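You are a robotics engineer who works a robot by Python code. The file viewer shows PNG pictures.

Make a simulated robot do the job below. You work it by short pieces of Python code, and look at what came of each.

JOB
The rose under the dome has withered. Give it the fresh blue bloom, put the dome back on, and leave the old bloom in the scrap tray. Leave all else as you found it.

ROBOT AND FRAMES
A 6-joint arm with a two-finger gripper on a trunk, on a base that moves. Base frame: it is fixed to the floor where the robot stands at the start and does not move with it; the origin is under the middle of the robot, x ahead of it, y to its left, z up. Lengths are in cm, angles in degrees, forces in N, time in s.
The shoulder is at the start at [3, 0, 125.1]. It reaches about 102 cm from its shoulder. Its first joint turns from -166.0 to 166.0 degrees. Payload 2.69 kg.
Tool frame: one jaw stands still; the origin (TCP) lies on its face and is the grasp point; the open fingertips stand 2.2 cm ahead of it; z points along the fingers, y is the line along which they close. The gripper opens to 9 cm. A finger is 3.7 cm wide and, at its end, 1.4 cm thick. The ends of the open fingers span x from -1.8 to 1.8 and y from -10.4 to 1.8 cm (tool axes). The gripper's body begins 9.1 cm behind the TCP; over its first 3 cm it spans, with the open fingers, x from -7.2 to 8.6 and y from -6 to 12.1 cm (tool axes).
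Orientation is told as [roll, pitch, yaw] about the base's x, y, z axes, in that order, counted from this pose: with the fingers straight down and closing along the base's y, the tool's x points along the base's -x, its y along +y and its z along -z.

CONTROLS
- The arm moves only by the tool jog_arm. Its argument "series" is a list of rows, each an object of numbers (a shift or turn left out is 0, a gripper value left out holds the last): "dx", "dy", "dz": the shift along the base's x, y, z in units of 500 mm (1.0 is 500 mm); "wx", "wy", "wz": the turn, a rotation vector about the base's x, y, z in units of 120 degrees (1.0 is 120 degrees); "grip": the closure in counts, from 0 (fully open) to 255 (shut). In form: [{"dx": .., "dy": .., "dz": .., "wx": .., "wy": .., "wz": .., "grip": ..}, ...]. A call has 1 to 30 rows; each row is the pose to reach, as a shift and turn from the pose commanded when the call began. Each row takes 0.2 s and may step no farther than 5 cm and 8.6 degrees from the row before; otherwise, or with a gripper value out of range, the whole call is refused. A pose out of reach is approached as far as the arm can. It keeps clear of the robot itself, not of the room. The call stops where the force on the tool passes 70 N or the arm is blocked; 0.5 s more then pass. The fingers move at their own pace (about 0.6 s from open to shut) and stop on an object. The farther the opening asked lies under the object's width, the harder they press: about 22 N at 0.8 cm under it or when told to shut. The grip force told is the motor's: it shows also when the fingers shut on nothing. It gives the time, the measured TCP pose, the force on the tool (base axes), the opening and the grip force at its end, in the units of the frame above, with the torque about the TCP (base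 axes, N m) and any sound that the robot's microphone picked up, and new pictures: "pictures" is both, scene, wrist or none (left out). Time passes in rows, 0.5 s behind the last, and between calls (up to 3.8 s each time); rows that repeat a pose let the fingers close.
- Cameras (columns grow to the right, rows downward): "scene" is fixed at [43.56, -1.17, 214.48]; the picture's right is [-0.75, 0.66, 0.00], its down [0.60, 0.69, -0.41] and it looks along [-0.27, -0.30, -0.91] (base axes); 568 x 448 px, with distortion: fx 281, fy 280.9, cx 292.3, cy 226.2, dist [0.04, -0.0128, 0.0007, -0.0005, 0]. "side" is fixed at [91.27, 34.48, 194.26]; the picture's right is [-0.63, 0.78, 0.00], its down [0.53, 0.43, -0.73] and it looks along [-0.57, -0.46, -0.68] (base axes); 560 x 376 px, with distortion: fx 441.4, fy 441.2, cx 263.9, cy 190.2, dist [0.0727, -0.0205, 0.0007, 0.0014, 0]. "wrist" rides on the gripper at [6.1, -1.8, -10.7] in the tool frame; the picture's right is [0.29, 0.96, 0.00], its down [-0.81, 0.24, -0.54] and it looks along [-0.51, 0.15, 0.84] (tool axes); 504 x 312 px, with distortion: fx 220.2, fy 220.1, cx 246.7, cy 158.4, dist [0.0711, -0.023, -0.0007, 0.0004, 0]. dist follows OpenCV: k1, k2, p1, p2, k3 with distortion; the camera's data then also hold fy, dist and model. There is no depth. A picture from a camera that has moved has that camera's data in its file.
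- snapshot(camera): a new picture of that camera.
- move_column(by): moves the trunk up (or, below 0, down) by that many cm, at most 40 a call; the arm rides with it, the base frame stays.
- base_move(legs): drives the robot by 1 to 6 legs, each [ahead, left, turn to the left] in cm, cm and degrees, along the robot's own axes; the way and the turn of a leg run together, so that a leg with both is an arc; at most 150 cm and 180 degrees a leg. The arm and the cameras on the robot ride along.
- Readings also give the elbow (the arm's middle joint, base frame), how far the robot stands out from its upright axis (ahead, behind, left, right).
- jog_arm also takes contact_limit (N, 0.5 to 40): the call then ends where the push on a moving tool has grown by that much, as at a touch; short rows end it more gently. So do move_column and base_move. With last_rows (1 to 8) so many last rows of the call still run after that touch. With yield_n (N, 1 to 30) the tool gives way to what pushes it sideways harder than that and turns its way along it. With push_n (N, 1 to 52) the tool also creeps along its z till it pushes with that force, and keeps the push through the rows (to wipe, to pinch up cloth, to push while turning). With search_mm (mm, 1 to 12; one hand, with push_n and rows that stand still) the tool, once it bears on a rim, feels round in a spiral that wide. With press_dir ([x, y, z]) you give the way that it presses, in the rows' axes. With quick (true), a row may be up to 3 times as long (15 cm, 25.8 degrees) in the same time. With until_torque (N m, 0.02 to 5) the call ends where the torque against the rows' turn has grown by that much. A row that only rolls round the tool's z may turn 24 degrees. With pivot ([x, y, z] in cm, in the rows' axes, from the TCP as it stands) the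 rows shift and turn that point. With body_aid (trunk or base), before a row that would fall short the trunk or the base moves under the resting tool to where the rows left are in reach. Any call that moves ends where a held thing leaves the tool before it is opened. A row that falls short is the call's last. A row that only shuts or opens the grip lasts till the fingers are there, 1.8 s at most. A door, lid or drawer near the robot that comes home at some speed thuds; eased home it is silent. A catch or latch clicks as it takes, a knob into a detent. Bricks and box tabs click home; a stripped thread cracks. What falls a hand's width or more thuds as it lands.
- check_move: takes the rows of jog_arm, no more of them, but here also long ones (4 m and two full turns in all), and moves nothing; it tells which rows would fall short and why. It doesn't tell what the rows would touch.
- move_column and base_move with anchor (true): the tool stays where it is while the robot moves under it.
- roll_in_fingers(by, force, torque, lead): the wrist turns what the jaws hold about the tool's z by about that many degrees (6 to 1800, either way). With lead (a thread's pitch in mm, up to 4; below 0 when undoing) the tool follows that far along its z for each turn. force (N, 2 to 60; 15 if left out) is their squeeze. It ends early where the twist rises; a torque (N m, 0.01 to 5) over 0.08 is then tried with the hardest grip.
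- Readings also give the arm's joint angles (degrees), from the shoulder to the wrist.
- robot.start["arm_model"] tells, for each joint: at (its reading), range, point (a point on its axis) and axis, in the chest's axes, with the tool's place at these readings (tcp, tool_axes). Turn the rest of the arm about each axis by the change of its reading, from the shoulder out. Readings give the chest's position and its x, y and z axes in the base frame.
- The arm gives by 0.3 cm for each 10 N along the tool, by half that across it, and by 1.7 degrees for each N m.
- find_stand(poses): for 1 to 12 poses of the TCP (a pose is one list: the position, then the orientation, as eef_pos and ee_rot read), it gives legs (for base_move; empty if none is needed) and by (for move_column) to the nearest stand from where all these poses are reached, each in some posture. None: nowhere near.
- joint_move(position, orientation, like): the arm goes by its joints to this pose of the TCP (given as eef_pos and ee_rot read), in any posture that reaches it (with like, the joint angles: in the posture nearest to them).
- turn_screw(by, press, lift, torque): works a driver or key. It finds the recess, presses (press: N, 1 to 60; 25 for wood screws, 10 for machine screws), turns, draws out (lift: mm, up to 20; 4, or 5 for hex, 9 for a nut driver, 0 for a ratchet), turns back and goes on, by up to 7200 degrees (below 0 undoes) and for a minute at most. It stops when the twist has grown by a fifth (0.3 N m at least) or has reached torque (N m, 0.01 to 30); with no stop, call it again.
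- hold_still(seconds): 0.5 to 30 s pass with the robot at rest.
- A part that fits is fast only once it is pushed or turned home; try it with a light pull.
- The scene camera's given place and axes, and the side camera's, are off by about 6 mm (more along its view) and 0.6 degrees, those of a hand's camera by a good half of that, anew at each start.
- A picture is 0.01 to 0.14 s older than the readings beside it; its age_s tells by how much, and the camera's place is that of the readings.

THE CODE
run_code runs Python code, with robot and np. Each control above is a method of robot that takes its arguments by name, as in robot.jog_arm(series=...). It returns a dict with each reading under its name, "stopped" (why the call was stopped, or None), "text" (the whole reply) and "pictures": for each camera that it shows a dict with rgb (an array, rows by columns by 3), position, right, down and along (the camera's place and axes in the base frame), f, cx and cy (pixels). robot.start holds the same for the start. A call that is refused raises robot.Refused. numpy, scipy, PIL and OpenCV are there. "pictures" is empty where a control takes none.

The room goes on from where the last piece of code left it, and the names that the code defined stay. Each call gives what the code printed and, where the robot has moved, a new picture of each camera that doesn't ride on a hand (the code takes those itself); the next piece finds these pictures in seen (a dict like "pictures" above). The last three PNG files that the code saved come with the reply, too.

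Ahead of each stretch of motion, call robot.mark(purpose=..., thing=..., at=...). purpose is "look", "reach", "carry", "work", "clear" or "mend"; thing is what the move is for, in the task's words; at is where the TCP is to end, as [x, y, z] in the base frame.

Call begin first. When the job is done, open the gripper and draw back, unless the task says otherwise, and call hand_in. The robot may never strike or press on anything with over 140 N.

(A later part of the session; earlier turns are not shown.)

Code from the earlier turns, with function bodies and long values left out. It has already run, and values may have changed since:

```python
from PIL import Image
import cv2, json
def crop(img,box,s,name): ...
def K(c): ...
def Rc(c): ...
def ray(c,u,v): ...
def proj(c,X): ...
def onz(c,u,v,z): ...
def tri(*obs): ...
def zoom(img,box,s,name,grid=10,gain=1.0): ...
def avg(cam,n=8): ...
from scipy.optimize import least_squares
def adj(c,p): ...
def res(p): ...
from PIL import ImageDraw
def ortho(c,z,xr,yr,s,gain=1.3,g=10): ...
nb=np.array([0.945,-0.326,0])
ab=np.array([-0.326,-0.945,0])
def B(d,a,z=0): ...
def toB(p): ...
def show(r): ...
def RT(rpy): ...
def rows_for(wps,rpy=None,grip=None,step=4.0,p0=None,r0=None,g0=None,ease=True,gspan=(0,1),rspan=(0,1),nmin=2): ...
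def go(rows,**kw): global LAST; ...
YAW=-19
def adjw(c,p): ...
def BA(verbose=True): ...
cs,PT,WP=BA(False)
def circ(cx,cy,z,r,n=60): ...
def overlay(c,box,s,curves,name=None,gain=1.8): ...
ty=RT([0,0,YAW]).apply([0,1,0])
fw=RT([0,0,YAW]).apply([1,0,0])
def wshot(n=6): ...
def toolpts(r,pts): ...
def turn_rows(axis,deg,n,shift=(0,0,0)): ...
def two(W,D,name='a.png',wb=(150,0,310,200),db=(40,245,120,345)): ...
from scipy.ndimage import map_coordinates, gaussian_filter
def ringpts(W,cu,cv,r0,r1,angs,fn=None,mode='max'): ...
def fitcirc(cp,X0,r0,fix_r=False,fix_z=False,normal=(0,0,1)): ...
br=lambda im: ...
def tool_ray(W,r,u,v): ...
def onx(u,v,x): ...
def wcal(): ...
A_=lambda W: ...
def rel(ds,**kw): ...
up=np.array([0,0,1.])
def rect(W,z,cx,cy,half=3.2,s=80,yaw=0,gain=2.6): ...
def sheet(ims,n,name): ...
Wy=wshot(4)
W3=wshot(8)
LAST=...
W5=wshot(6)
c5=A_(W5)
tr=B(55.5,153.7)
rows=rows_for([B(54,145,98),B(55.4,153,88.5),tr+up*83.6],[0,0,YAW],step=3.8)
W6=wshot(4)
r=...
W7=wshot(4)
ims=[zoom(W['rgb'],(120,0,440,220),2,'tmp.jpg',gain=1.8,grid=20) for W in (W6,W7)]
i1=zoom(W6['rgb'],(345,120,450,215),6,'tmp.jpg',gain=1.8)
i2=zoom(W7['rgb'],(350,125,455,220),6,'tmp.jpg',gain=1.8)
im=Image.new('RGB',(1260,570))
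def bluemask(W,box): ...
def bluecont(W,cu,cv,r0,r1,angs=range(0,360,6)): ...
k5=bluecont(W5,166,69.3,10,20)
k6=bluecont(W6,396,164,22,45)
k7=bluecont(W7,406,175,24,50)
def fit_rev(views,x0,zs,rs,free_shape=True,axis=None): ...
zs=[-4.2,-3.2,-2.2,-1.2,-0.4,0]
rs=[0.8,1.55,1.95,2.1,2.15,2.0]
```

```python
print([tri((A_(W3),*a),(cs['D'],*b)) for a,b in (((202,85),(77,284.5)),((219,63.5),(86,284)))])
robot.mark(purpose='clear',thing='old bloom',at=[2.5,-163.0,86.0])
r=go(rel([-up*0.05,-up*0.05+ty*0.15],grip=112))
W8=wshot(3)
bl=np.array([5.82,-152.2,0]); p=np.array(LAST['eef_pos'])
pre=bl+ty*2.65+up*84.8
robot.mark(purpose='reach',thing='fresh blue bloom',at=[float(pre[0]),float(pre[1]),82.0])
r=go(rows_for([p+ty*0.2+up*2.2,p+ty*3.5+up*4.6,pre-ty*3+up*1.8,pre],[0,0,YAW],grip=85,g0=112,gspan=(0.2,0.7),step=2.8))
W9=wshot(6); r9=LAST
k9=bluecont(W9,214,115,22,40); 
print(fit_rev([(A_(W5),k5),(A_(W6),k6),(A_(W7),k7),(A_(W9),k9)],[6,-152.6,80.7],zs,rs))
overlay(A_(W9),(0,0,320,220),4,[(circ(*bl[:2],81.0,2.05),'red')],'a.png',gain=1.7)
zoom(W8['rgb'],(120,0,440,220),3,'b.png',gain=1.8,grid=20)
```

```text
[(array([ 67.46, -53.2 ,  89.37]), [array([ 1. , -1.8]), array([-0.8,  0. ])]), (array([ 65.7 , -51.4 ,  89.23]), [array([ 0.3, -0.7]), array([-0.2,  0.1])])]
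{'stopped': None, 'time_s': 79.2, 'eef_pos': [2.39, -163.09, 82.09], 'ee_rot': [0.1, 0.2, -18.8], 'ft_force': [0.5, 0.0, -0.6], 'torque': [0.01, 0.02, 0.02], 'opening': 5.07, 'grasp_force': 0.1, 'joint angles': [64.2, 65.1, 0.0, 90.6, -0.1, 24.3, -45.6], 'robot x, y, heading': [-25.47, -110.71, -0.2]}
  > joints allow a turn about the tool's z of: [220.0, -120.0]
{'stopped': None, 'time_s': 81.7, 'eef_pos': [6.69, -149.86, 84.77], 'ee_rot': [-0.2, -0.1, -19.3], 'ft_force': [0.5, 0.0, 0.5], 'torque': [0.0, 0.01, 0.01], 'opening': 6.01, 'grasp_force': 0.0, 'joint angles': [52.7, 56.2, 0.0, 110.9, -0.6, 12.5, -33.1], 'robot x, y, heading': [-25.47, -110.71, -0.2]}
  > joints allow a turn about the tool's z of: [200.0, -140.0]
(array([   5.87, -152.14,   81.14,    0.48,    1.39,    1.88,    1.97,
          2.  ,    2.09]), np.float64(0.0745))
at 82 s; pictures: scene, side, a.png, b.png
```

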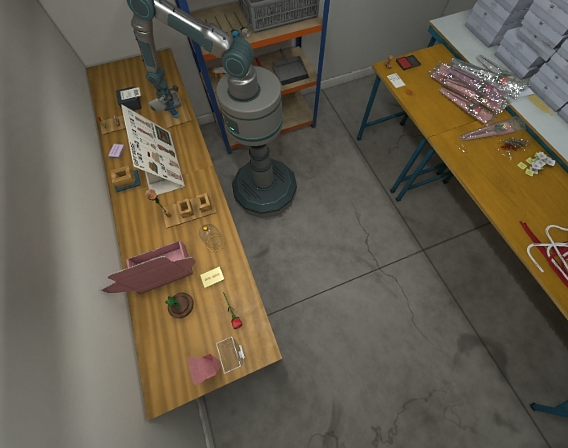

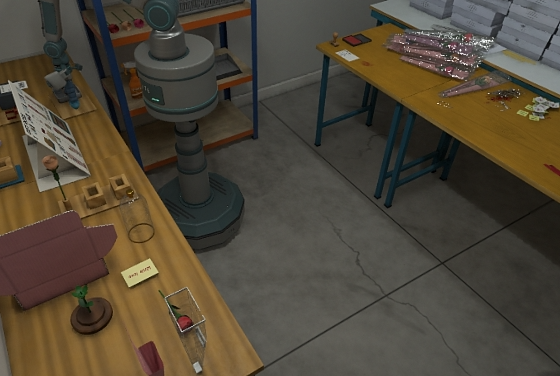

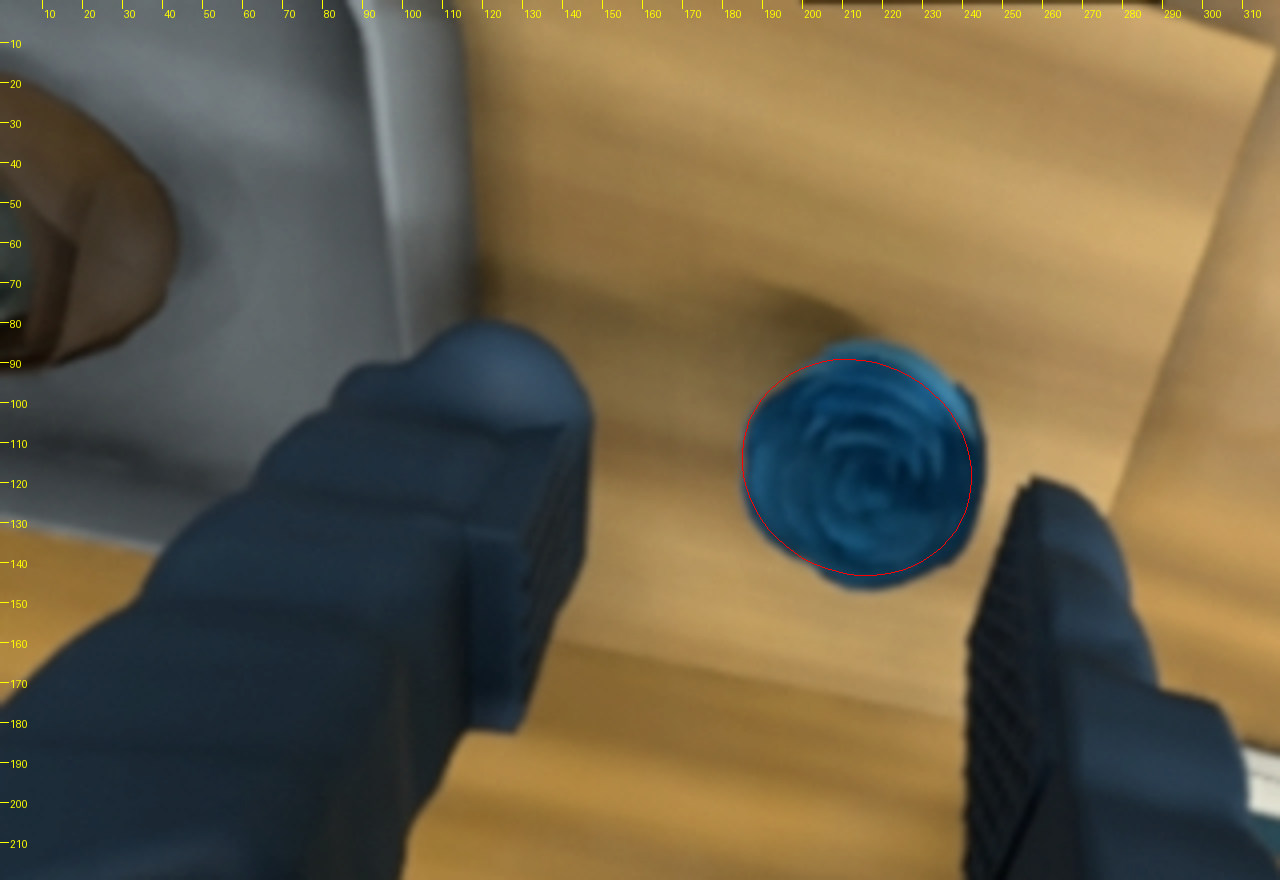

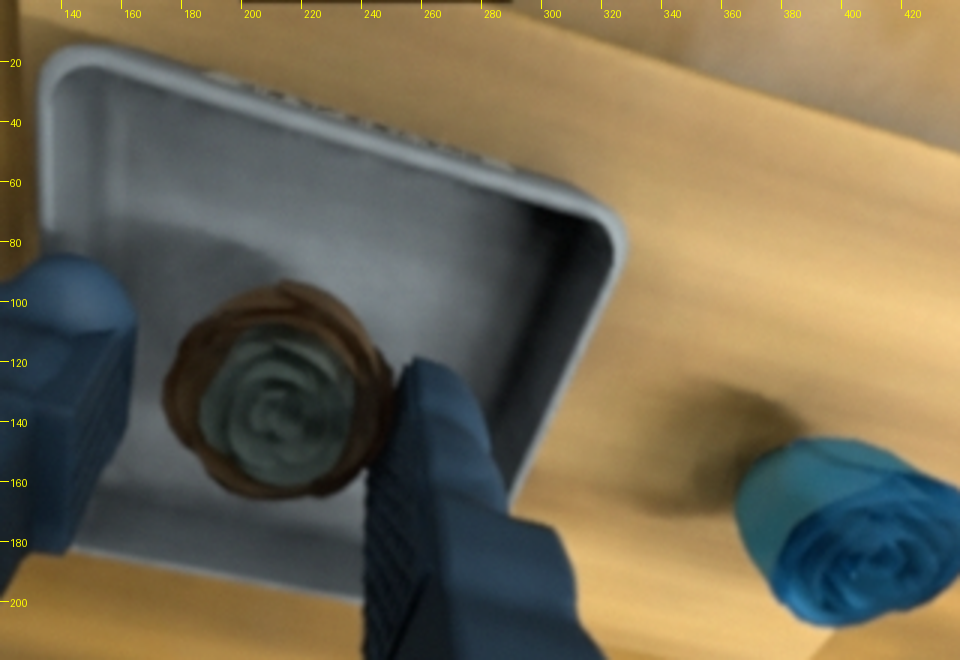

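```python
p=np.array(LAST['eef_pos'])
r=go(rows_for([p+ty*0.25-up*0.7,p+ty*0.25-up*2.0,p+ty*0.08-up*2.82],[0,0,YAW],step=0.8),contact_limit=2)
W10=wshot(8); r10=LAST
k10=bluecont(W10,210,135,26,46)
print(fit_rev([(A_(W10),k10)],[6,-152.6,81.1],zs,[0.48,1.39,1.88,1.97,2.03,2.1],free_shape=False))
print(fit_rev([(A_(W5),k5),(A_(W6),k6),(A_(W7),k7),(A_(W9),k9),(A_(W10),k10)],[6,-152.6,80.7],zs,rs))
ims=[zoom(W['rgb'],(160,80,265,190),6,'tmp.jpg',gain=2.2) for W in (Wy,W10)]
im=Image.new('RGB',(1260,660));[im.paste(i,(630*k,0)) for k,i in enumerate(ims)];im.save('a.png')
```

```text
{'stopped': None, 'time_s': 83.5, 'eef_pos': [6.77, -149.75, 81.92], 'ee_rot': [0.1, -0.1, -19.0], 'ft_force': [0.6, -0.2, 0.0], 'torque': [-0.02, 0.02, 0.01], 'opening': 6.01, 'grasp_force': 0.0, 'joint angles': [52.7, 60.0, 0.0, 109.0, 0.8, 10.9, -34.8], 'robot x, y, heading': [-25.47, -110.71, -0.2]}
  > joints allow a turn about the tool's z of: [210.0, -140.0]
(array([   5.76, -152.  ,   81.36]), np.float64(0.056999999999999995))
(array([   5.89, -152.11,   81.1 ,    0.51,    1.39,    1.9 ,    1.98,
          2.  ,    2.11]), np.float64(0.07900000000000001))
at 84 s; pictures: scene, side, a.png
```

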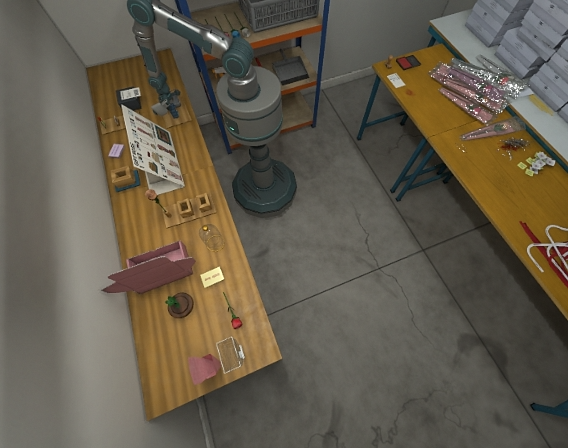

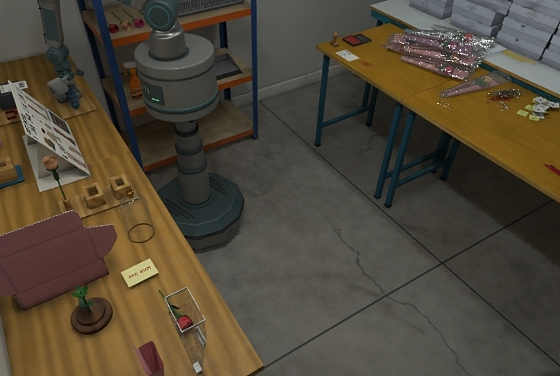

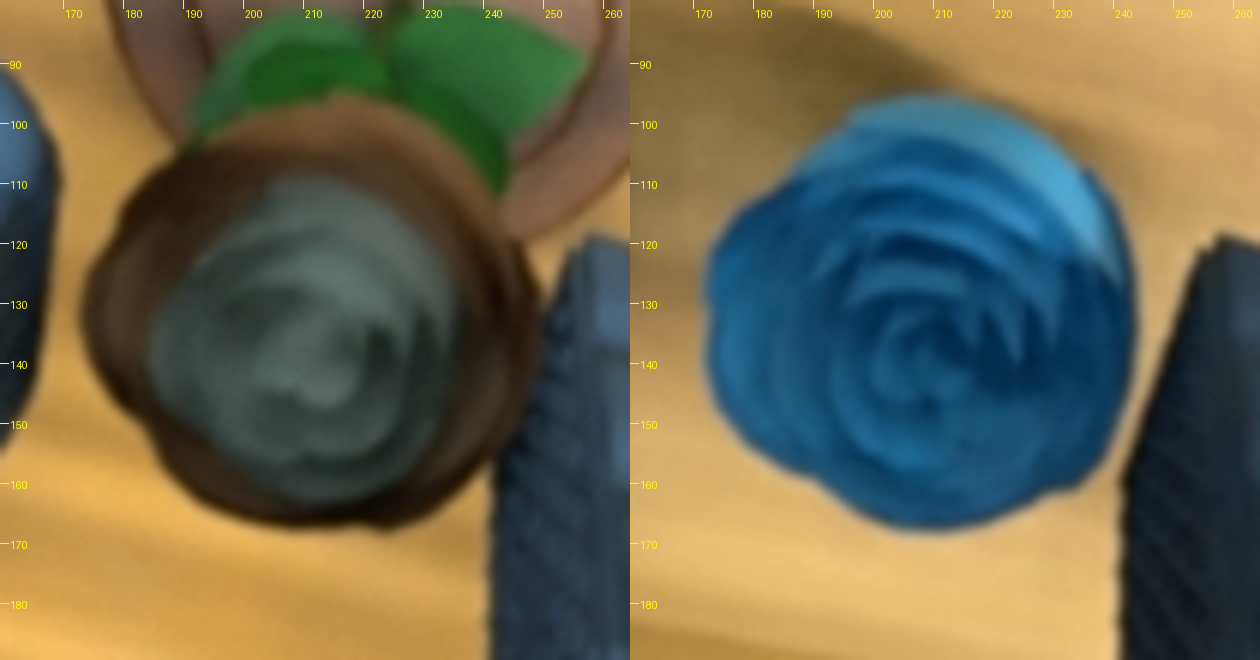

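```python
r=go(rel([-ty*0.15],grip=105)+rel([-ty*0.25],grip=120)+rel([-ty*0.25],grip=135)+rel([-ty*0.25]*2,grip=152))
W11=wshot(8); r11=LAST
robot.mark(purpose='carry',thing='fresh blue bloom',at=[68.9,-49.1,93.0])
if r['grasp_force']>5:
    r=go(rel([up*z for z in (0.3,0.9,1.8)]),contact_limit=6)
W12=wshot(8); r12=LAST
ims=[zoom(W['rgb'],(165,85,265,180),4,'tmp.jpg',gain=2.2) for W in (W10,W11,W12)]
im=Image.new('RGB',(1200,380));[im.paste(i,(400*k,0)) for k,i in enumerate(ims)];im.save('a.png')
ims=[zoom(W['rgb'],(160,80,265,190),6,'tmp.jpg',gain=2.2) for W in (W10,W12)]
im=Image.new('RGB',(1260,660));[im.paste(i,(630*k,0)) for k,i in enumerate(ims)];im.save('b.png')
```

```text
{'stopped': None, 'time_s': 85.3, 'eef_pos': [6.61, -150.0, 81.9], 'ee_rot': [0.1, -0.2, -19.0], 'ft_force': [-0.3, 0.0, 0.3], 'torque': [0.0, 0.03, -0.02], 'opening': 4.19, 'grasp_force': 13.2, 'joint angles': [53.0, 60.0, 0.0, 108.8, 1.1, 10.9, -35.4], 'robot x, y, heading': [-25.47, -110.71, -0.2]}
  > mean force: [0.15, 0.16, 0.11]
  > joints allow a turn about the tool's z of: [210.0, -140.0]
{'stopped': None, 'time_s': 86.5, 'eef_pos': [6.6, -149.9, 83.77], 'ee_rot': [0.1, -0.3, -19.0], 'ft_force': [-0.1, -0.1, 0.0], 'torque': [-0.01, -0.04, -0.02], 'opening': 4.19, 'grasp_force': 13.2, 'joint angles': [53.0, 57.5, 0.0, 110.2, 1.1, 11.9, -35.3], 'robot x, y, heading': [-25.47, -110.71, -0.2]}
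  > joints allow a turn about the tool's z of: [210.0, -140.0]
at 87 s; pictures: scene, side, a.png, b.png
```

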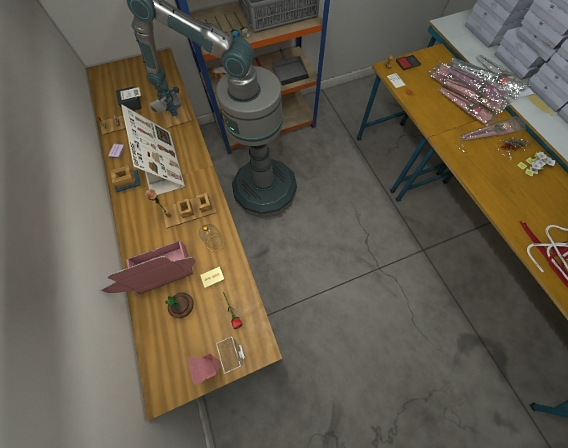

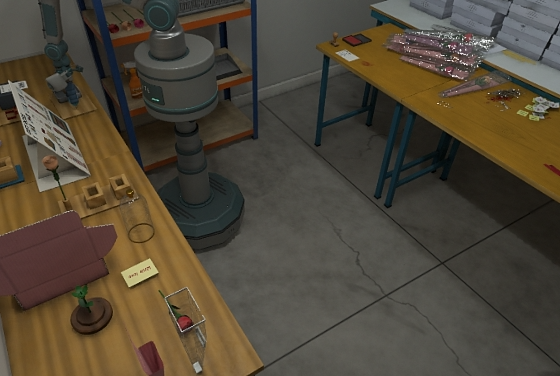

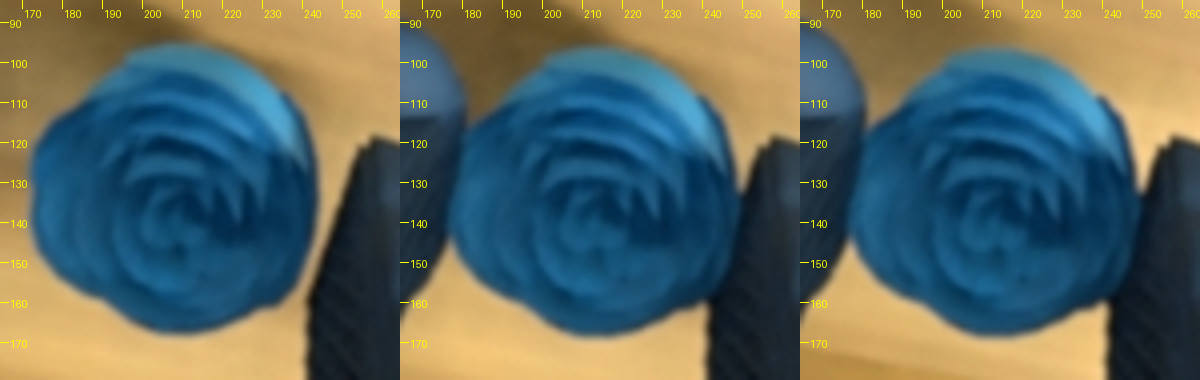

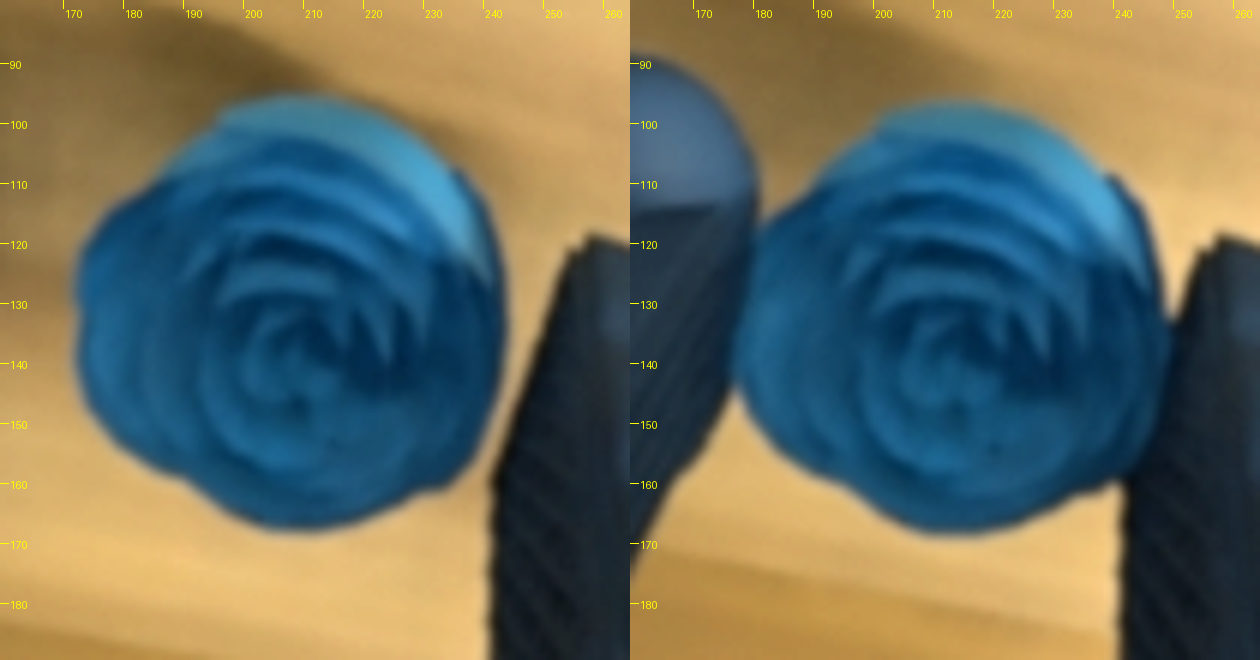

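```python
p=np.array(LAST['eef_pos'])
rows=rows_for([B(54.5,138,92),B(53,130,103),B(52.5,118,107.5)],[0,0,YAW],step=4.2)
print(robot.check_move(series=rows)['text'])
r=go(rows)
W13=wshot(3); S13=avg('scene',4); D13=avg('side',4)
if r['opening']>4.1 and not r['stopped']:
    cur=np.array(r['robot x, y, heading'][:2]); h=r['robot x, y, heading'][2]; d=RT([0,0,-h]).apply(np.r_[B(13,30)[:2]-cur,0])
    r=robot.base_move(legs=[[float(d[0]),float(d[1]),0]]); LAST=r; show(r)
W14=wshot(8); r14=LAST; D14=avg('side',8); S14=avg('scene',6)
zoom(W14['rgb'],(0,0,504,312),2,'a.png',grid=20,gain=1.4)
i1=zoom(S14['rgb'],(145,80,205,135),10,'tmp.jpg',gain=1.4); i2=zoom(D14['rgb'],(40,72,105,127),10,'tmp.jpg',gain=1.6)
im=Image.new('RGB',(1250,550));im.paste(i1,(0,0));im.paste(i2,(600,0));im.save('b.png')
```

```text
every row is in reach
{'stopped': None, 'time_s': 89.9, 'eef_pos': [11.2, -128.52, 107.51], 'ee_rot': [0.1, 0.1, -18.9], 'ft_force': [-0.5, -0.6, 0.2], 'torque': [0.01, -0.01, 0.03], 'opening': 4.19, 'grasp_force': 12.5, 'joint angles': [27.3, 18.3, 0.0, 133.3, 0.2, 28.3, -8.8], 'robot x, y, heading': [-25.47, -110.71, -0.2]}
  > joints allow a turn about the tool's z of: [180.0, -160.0]
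{'stopped': None, 'time_s': 94.4, 'eef_pos': [39.37, -49.9, 107.47], 'ee_rot': [0.1, 0.0, -18.8], 'ft_force': [-1.3, -0.4, -0.1], 'torque': [0.01, 0.0, 0.0], 'opening': 4.19, 'grasp_force': 13.1, 'joint angles': [27.3, 18.1, 0.0, 133.4, 0.3, 28.3, -8.8], 'robot x, y, heading': [2.52, -32.44, -0.2]}
at 94 s; pictures: scene, side, a.png, b.png
```

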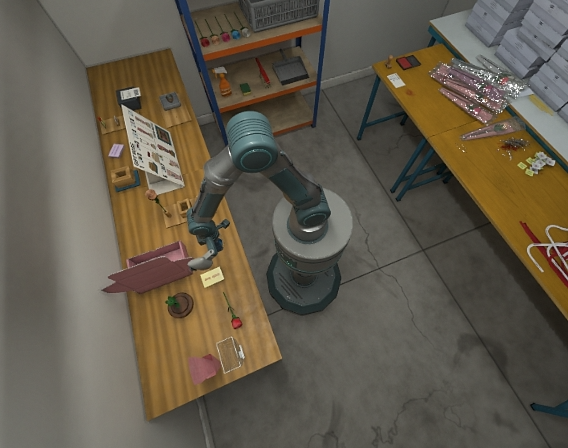

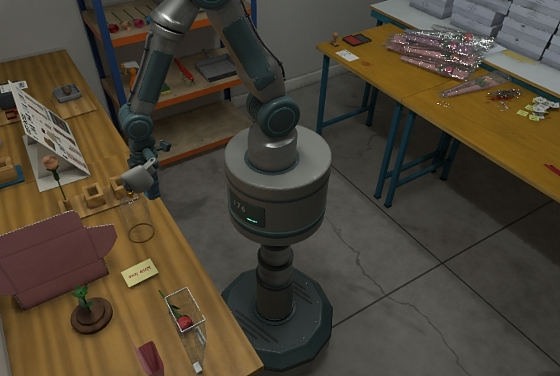

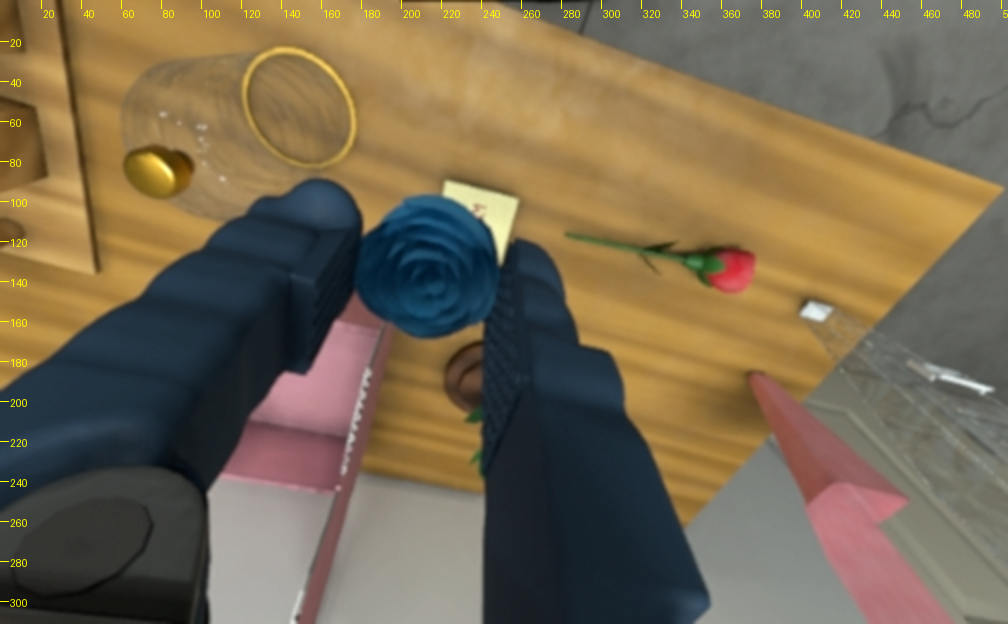

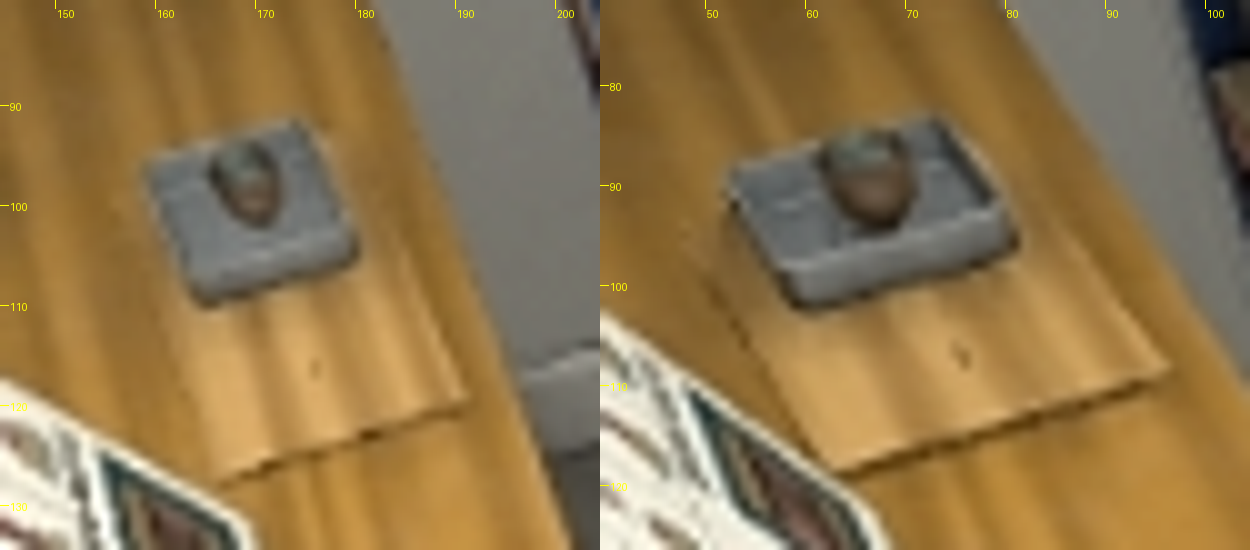

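```python
peg=np.array([68.12,-51.25,0])
off=-0.08*fw-2.13*ty
seat=peg-off
r=go(rows_for([B(64,26,105.5),seat-fw*4+up*103,seat+up*101],[0,0,YAW],step=3.5))
W15=wshot(10); r15=LAST; D15=avg('side',6)
ims=[zoom(W['rgb'],(185,20,275,130),7,'tmp.jpg',gain=2.2) for W in (W3,W15)]
im=Image.new('RGB',(1260,770));[im.paste(i,(630*k,0)) for k,i in enumerate(ims)];im.save('a.png')
for W in (W3,W15):
    q=ringpts(W,229,60,33,48,range(-25,205,8),fn=br,mode='rise'); print(fitcirc([(A_(W),q)],[68.2,-51,77.15],5.88,fix_r=True),fitcirc([(A_(W),q)],[68.2,-51,77.15],5.88,fix_z=True))
zoom(D15['rgb'],(45,240,115,340),9,'b.png',gain=2.0)
```

```text
{'stopped': None, 'time_s': 97.3, 'eef_pos': [68.85, -49.21, 100.9], 'ee_rot': [0.1, 0.0, -18.8], 'ft_force': [-0.4, -0.5, 0.8], 'torque': [0.0, 0.03, -0.02], 'opening': 4.19, 'grasp_force': 13.4, 'joint angles': [14.8, 51.9, 0.0, 79.8, 0.2, 48.1, 3.8], 'robot x, y, heading': [2.51, -32.47, -0.2]}
  > joints allow a turn about the tool's z of: [160.0, -170.0]
(array([ 68.011, -51.198,  76.914,   5.88 ]), np.float64(0.1)) (array([ 67.972, -51.182,  77.15 ,   5.841]), np.float64(0.1))
(array([ 68.107, -51.22 ,  76.925,   5.88 ]), np.float64(0.1)) (array([ 68.066, -51.208,  77.15 ,   5.842]), np.float64(0.1))
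at 97 s; pictures: scene, side, a.png, b.png
```

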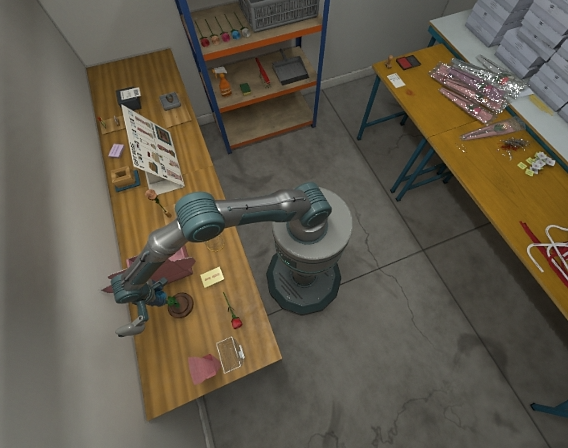

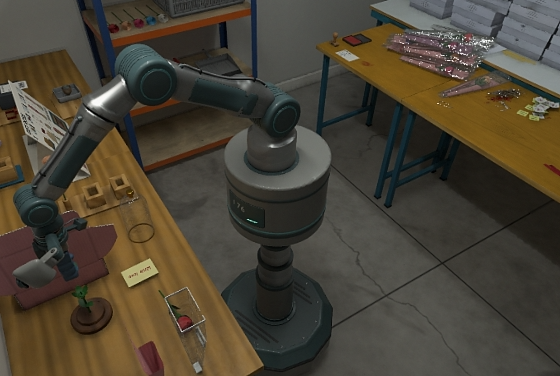

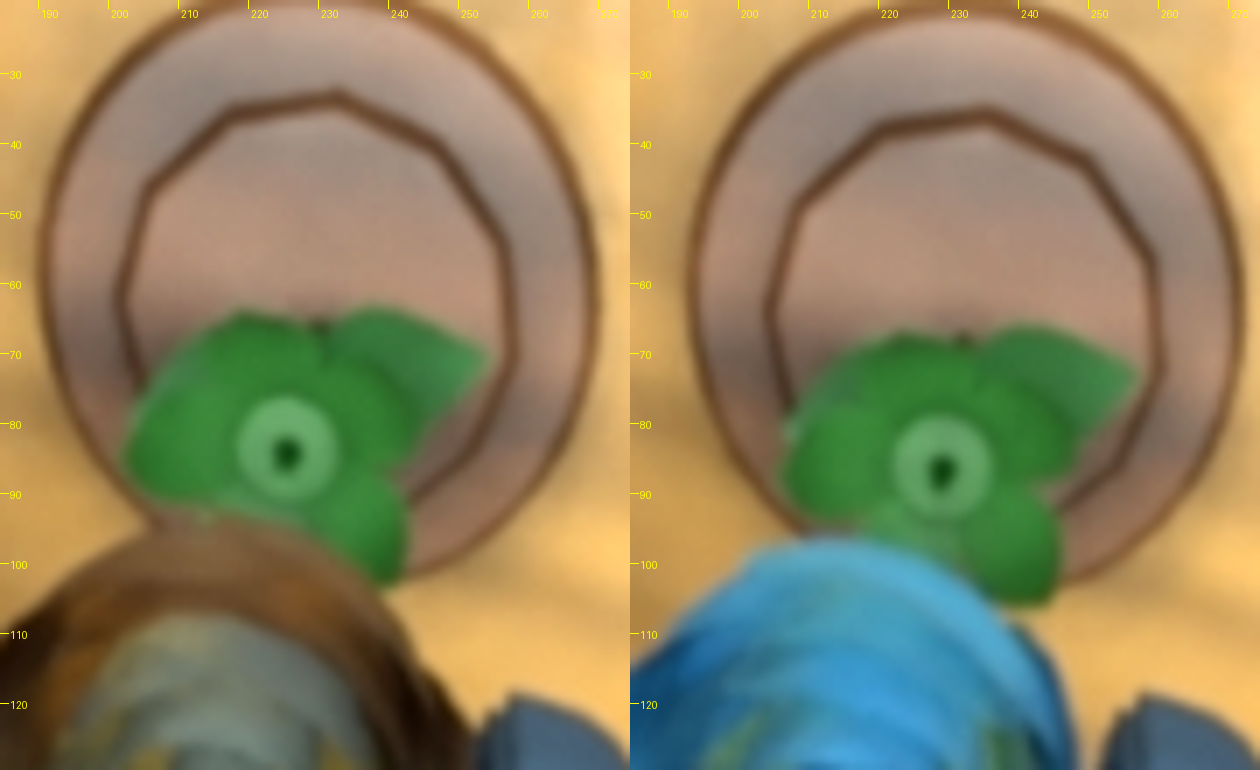

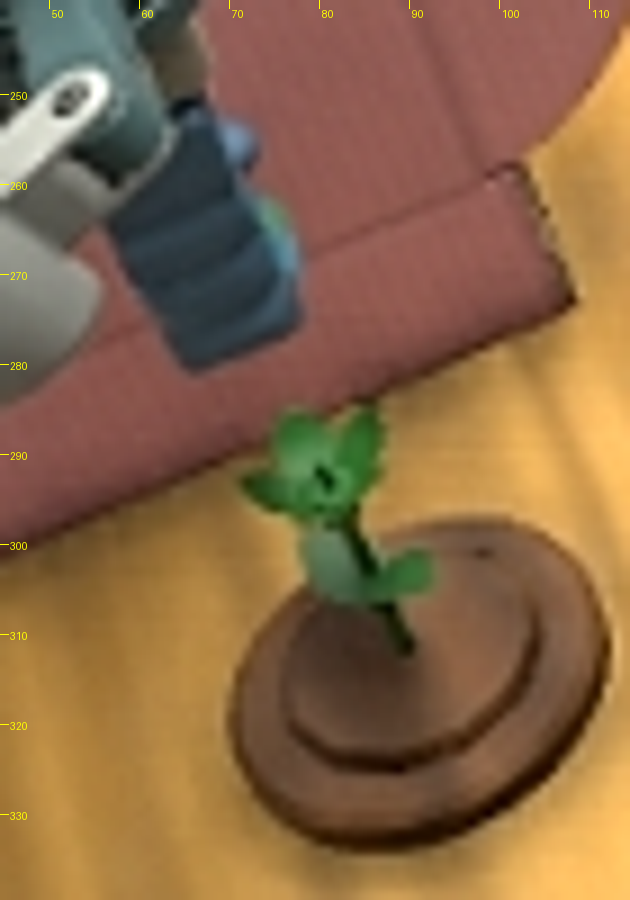

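```python
def totool(r,X):
    d=np.array(X)-r['eef_pos']; return RT(r['ee_rot']).inv().apply(d).round(2)
dsk=ringpts(W15,229,86.3,5,10,range(0,360,15),fn=lambda im:im[...,0]+im[...,2],mode='fall')
dsk3=ringpts(W3,225.3,83.3,5,10,range(0,360,15),fn=lambda im:im[...,0]+im[...,2],mode='fall')
for z in (87.3,87.6,88):
    f=fitcirc([(A_(W15),dsk)],[68.1,-51.2,z],0.8,fix_z=True)[0]; f3=fitcirc([(A_(W3),dsk3)],[68.1,-51.2,z],0.8,fix_z=True)[0]
    print(z,f,totool(r15,f[:3]),f3)
print(tri((A_(W15),229,86.3),(cs['D'],80.9,293.6)))
k15=bluecont(W15,213,132,28,44,list(range(35,150,5))+list(range(215,315,5)))
for z in (100.0,100.15,100.3):
    def res(p):
        zz=np.linspace(-4.2,0,25); rr=np.interp(zz,zs,[0.51,1.39,1.9,1.98,2.0,2.11])*p[2]; c=A_(W15)
        D=np.array([ray(c,u,v) for u,v in k15]); o=c['position']; t=(zz[None,:]+z-o[2])/D[:,2:3]
        return (np.hypot(o[0]+t*D[:,0:1]-p[0],o[1]+t*D[:,1:2]-p[1])-rr[None,:]).min(1)
    s=least_squares(res,[68,-51,1]); print(z,s.x.round(2),totool(r15,[s.x[0],s.x[1],z]))
```

```text
87.3 [ 68.17  -51.191  87.3     0.762] [-1.00e-02 -2.12e+00 -1.36e+01] [ 68.086 -51.164  87.3     0.753]
87.6 [ 68.093 -51.168  87.6     0.753] [ -0.09  -2.12 -13.3 ] [ 68.013 -51.135  87.6     0.744]
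88 [ 67.99  -51.138  88.      0.74 ] [ -0.19  -2.12 -12.9 ] [ 67.916 -51.097  88.      0.731]
(array([ 68.04, -51.15,  87.51]), [array([ 0.4, -0.8]), array([-0.3,  0. ])])
100.0 [ 67.97 -51.42   1.01] [-0.12 -2.38 -0.9 ]
100.15 [ 67.9  -51.4    0.99] [-0.2  -2.38 -0.75]
100.3 [ 67.82 -51.37   0.98] [-0.27 -2.38 -0.6 ]
at 97 s; pictures: none, as the robot has not moved
```

```python
p=np.array(LAST['eef_pos']); q0=p+ty*0.06+fw*0.03
robot.mark(purpose='work',thing='fresh blue bloom',at=[float(q0[0]),float(q0[1]),92.9])
r=go(rows_for([[q0[0],q0[1],95.3]],None,step=2.0))
W16=wshot(4); r16=LAST
q=ringpts(W16,228,68,40,56,range(-25,205,8),fn=br,mode='rise'); f=fitcirc([(A_(W16),q)],[68.2,-51,77.15],5.88,fix_z=True)[0]; print(f,totool(r16,f[:3]))
r=go(rel([-up*z for z in np.arange(0.25,2.8,0.25)]),contact_limit=3)
W17=wshot(6); r17=LAST
ims=[zoom(W['rgb'],(160,40,285,180),5,'tmp.jpg',gain=2.2) for W in (W16,W17)]
im=Image.new('RGB',(1250,700));[im.paste(i,(625*k,0)) for k,i in enumerate(ims)];im.save('a.png')
```

```text
{'stopped': None, 'time_s': 98.6, 'eef_pos': [68.88, -49.11, 95.23], 'ee_rot': [0.1, 0.0, -18.8], 'ft_force': [-0.1, 1.0, 0.1], 'torque': [0.03, 0.0, 0.02], 'opening': 4.19, 'grasp_force': 13.8, 'joint angles': [14.7, 57.3, 0.0, 79.0, 0.2, 43.5, 3.9], 'robot x, y, heading': [2.51, -32.47, -0.2]}
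  > joints allow a turn about the tool's z of: [160.0, -170.0]
[ 68.166 -51.085  77.15    5.863] [ -0.04  -2.13 -18.08]
{'stopped': "stopped in row 6: the force on the tool changed by as much as was asked; the commanded pose now lies on the row's line, as far along as the tool got", 'time_s': 100.3, 'eef_pos': [69.04, -49.19, 94.28], 'ee_rot': [0.1, 0.0, -18.8], 'ft_force': [-0.4, 0.5, 1.6], 'torque': [0.03, 0.0, -0.01], 'opening': 4.19, 'grasp_force': 13.4, 'joint angles': [14.7, 58.3, 0.0, 78.4, 0.2, 43.0, 3.9], 'robot x, y, heading': [2.51, -32.47, -0.2]}
  > joints allow a turn about the tool's z of: [160.0, -170.0]
  > stopped in row 6: the force on the tool changed by as much as was asked; the commanded pose now lies on the row's line, as far along as the tool got
at 100 s; pictures: scene, side, a.png
```

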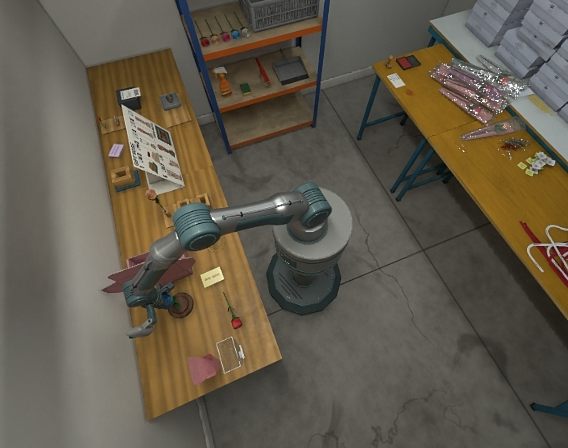

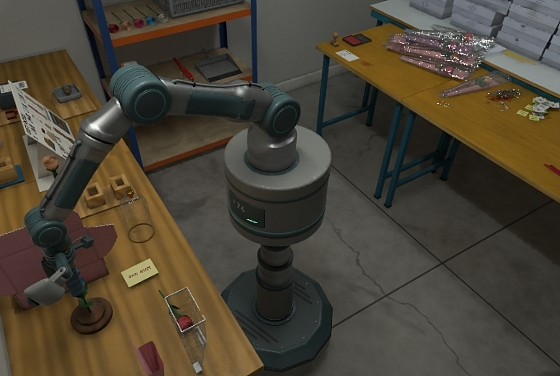

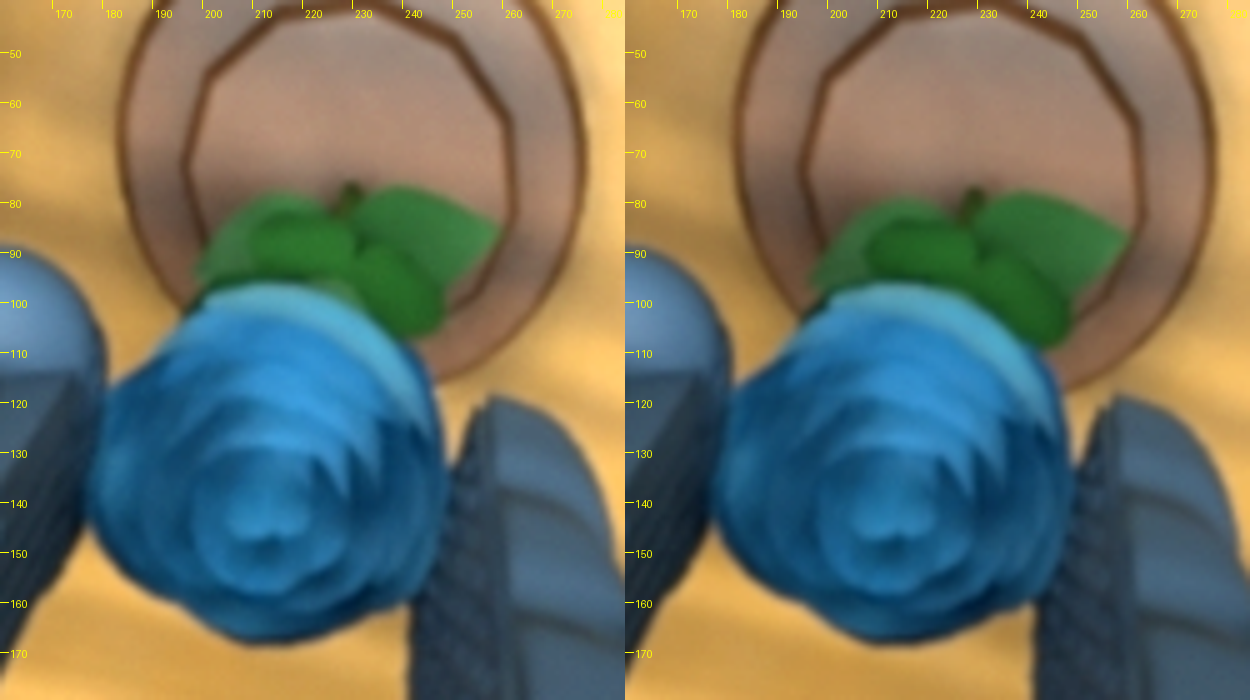

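```python
c13=A_(W13); print(proj(c13,[5.9,-152.1,76.5]),proj(c13,[5.9,-152.1,77.7]))
zoom(W13['rgb'],(30,0,170,90),8,'a.png',gain=1.8)
def flow(Wa_,Wb_,box,init=(0,0),ch=None):
    x0,y0,x1,y1=box
    g=lambda W:(W['rgb'].astype(float).sum(2) if ch is None else ch(W['rgb'].astype(float)))
    a=g(Wa_); b=g(Wb_); V,U=np.mgrid[y0:y1,x0:x1]; ta=a[y0:y1,x0:x1].ravel()
    def res(p):
        tb=map_coordinates(b,[V.ravel()+p[1],U.ravel()+p[0]],order=3); return p[2]*tb+p[3]-ta
    return least_squares(res,[*init,1,0],diff_step=None,x_scale=[1,1,.1,10]).x[:2].round(2)
chrom=lambda im:(im[...,2]-im[...,0])/(im.sum(2)+30)*300
for nm,box,ch in (('inner',(196,124,228,156),None),('mid rings',(195,105,230,125),None),('wall corner',(188,92,215,108),chrom),('wall R',(215,92,240,115),chrom),('far',(180,152,232,172),chrom),('board',(285,5,340,80),None),('tray',(60,10,110,70),None)):
    print(nm,flow(W10,W11,box,(5,1) if nm not in('board','tray') else (2,0),ch),flow(W11,W17,(box[0]+5,box[1]+1,box[2]+5,box[3]+1),(0,0),ch) if nm not in('board','tray') else '')
def fit_tilt(views,x0):
    def res(p):
        r_=p[5:11]; zz=np.linspace(zs[0],zs[-1],25); rr=np.interp(zz,zs,r_); out=[]
        for i,(c,pts) in enumerate(views):
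            D=np.array([ray(c,u,v) for u,v in pts]); o=c['position']+p[11+3*i:14+3*i]
            t=(zz[None,:]+p[2]-o[2])/D[:,2:3]
            dist=np.hypot(o[0]+t*D[:,0:1]-p[0]-p[3]*zz/-4.5,o[1]+t*D[:,1:2]-p[1]-p[4]*zz/-4.5)-rr[None,:]
            out+=list(dist.min(1)/0.1)
        return np.r_[out,(r_-np.array(rs))/0.3,p[11:]/0.08]
    s=least_squares(res,np.r_[x0,0,0,rs,np.zeros(3*len(views))],loss='soft_l1'); return s.x.round(2)
print(fit_tilt([(A_(W5),k5),(A_(W6),k6),(A_(W7),k7),(A_(W9),k9),(A_(W10),k10)],[5.9,-152.1,81.1]))
```

```text
[[97.39442917 31.80990051]] [[93.10183415 32.2597956 ]]
inner [4.75 0.7 ] [0.15 0.06]
mid rings [5.08 0.83] [-1.67 -1.15]
wall corner [4.41 0.85] [ 1.5  -1.26]
wall R [4.44 0.91] [-0.33 -1.02]
far [4.26 0.54] [ 0.23 -0.11]
board [4.19 1.12] 
tray [7.18 4.63] 
[ 5.7700e+00 -1.5214e+02  8.1320e+01  1.9000e-01  7.0000e-02  6.7000e-01
  1.5000e+00  1.9400e+00  1.9600e+00  2.0200e+00  2.0500e+00  1.0000e-02
  4.0000e-02  2.0000e-02 -3.0000e-02  7.0000e-02  6.0000e-02 -1.0000e-02
  5.0000e-02  9.0000e-02 -1.0000e-02 -1.1000e-01 -1.0000e-01  4.0000e-02
 -1.4000e-01 -1.3000e-01]
at 100 s; pictures: a.png
```

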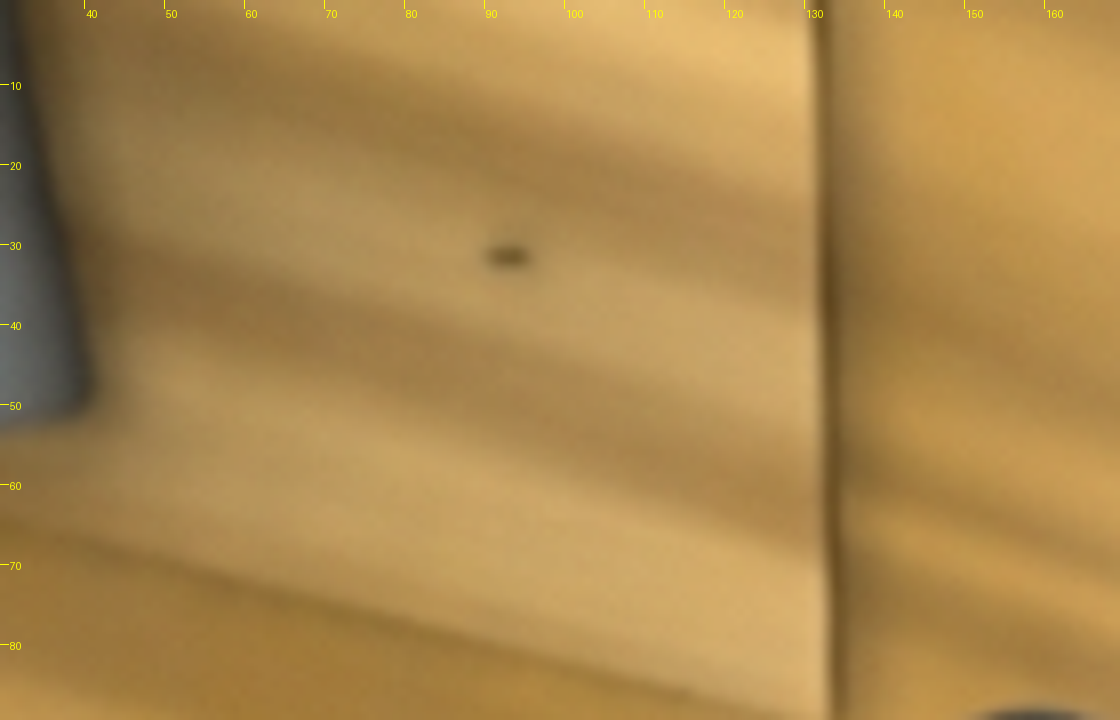

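```python
def rectB(W,z,d0,d1,a0,a1,s=40,gain=1.5):
    dd=np.arange(d0,d1,1/s); aa=np.arange(a1,a0,-1/s); A2,D2=np.meshgrid(aa,dd)
    Pp=D2.ravel()[:,None]*nb+A2.ravel()[:,None]*ab+up*z
    uv=proj(A_(W),Pp).reshape(A2.shape+(2,)).astype(np.float32)
    return np.clip(cv2.remap(W['rgb'],uv[...,0],uv[...,1],cv2.INTER_CUBIC)*float(gain),0,255).astype(np.uint8)
ims=[rectB(W,76.5,45,65,135,152,s=24) for W in (W5,W6,W9,W11,W12,W13)]
h,w_=ims[0].shape[:2]; im=Image.new('RGB',(w_*3,h*2))
for k,i in enumerate(ims):
    i=Image.fromarray(i); d=ImageDraw.Draw(i)
    for a in (137,142): d.line([(152-a)*24,0,(152-a)*24,h],fill='cyan')
    for dd in (47,55,62): d.line([0,(dd-45)*24,w_,(dd-45)*24],fill='cyan')
    im.paste(i,(w_*(k%3),h*(k//3)))
im.save('a.png')
```

```text
at 100 s; pictures: a.png
```

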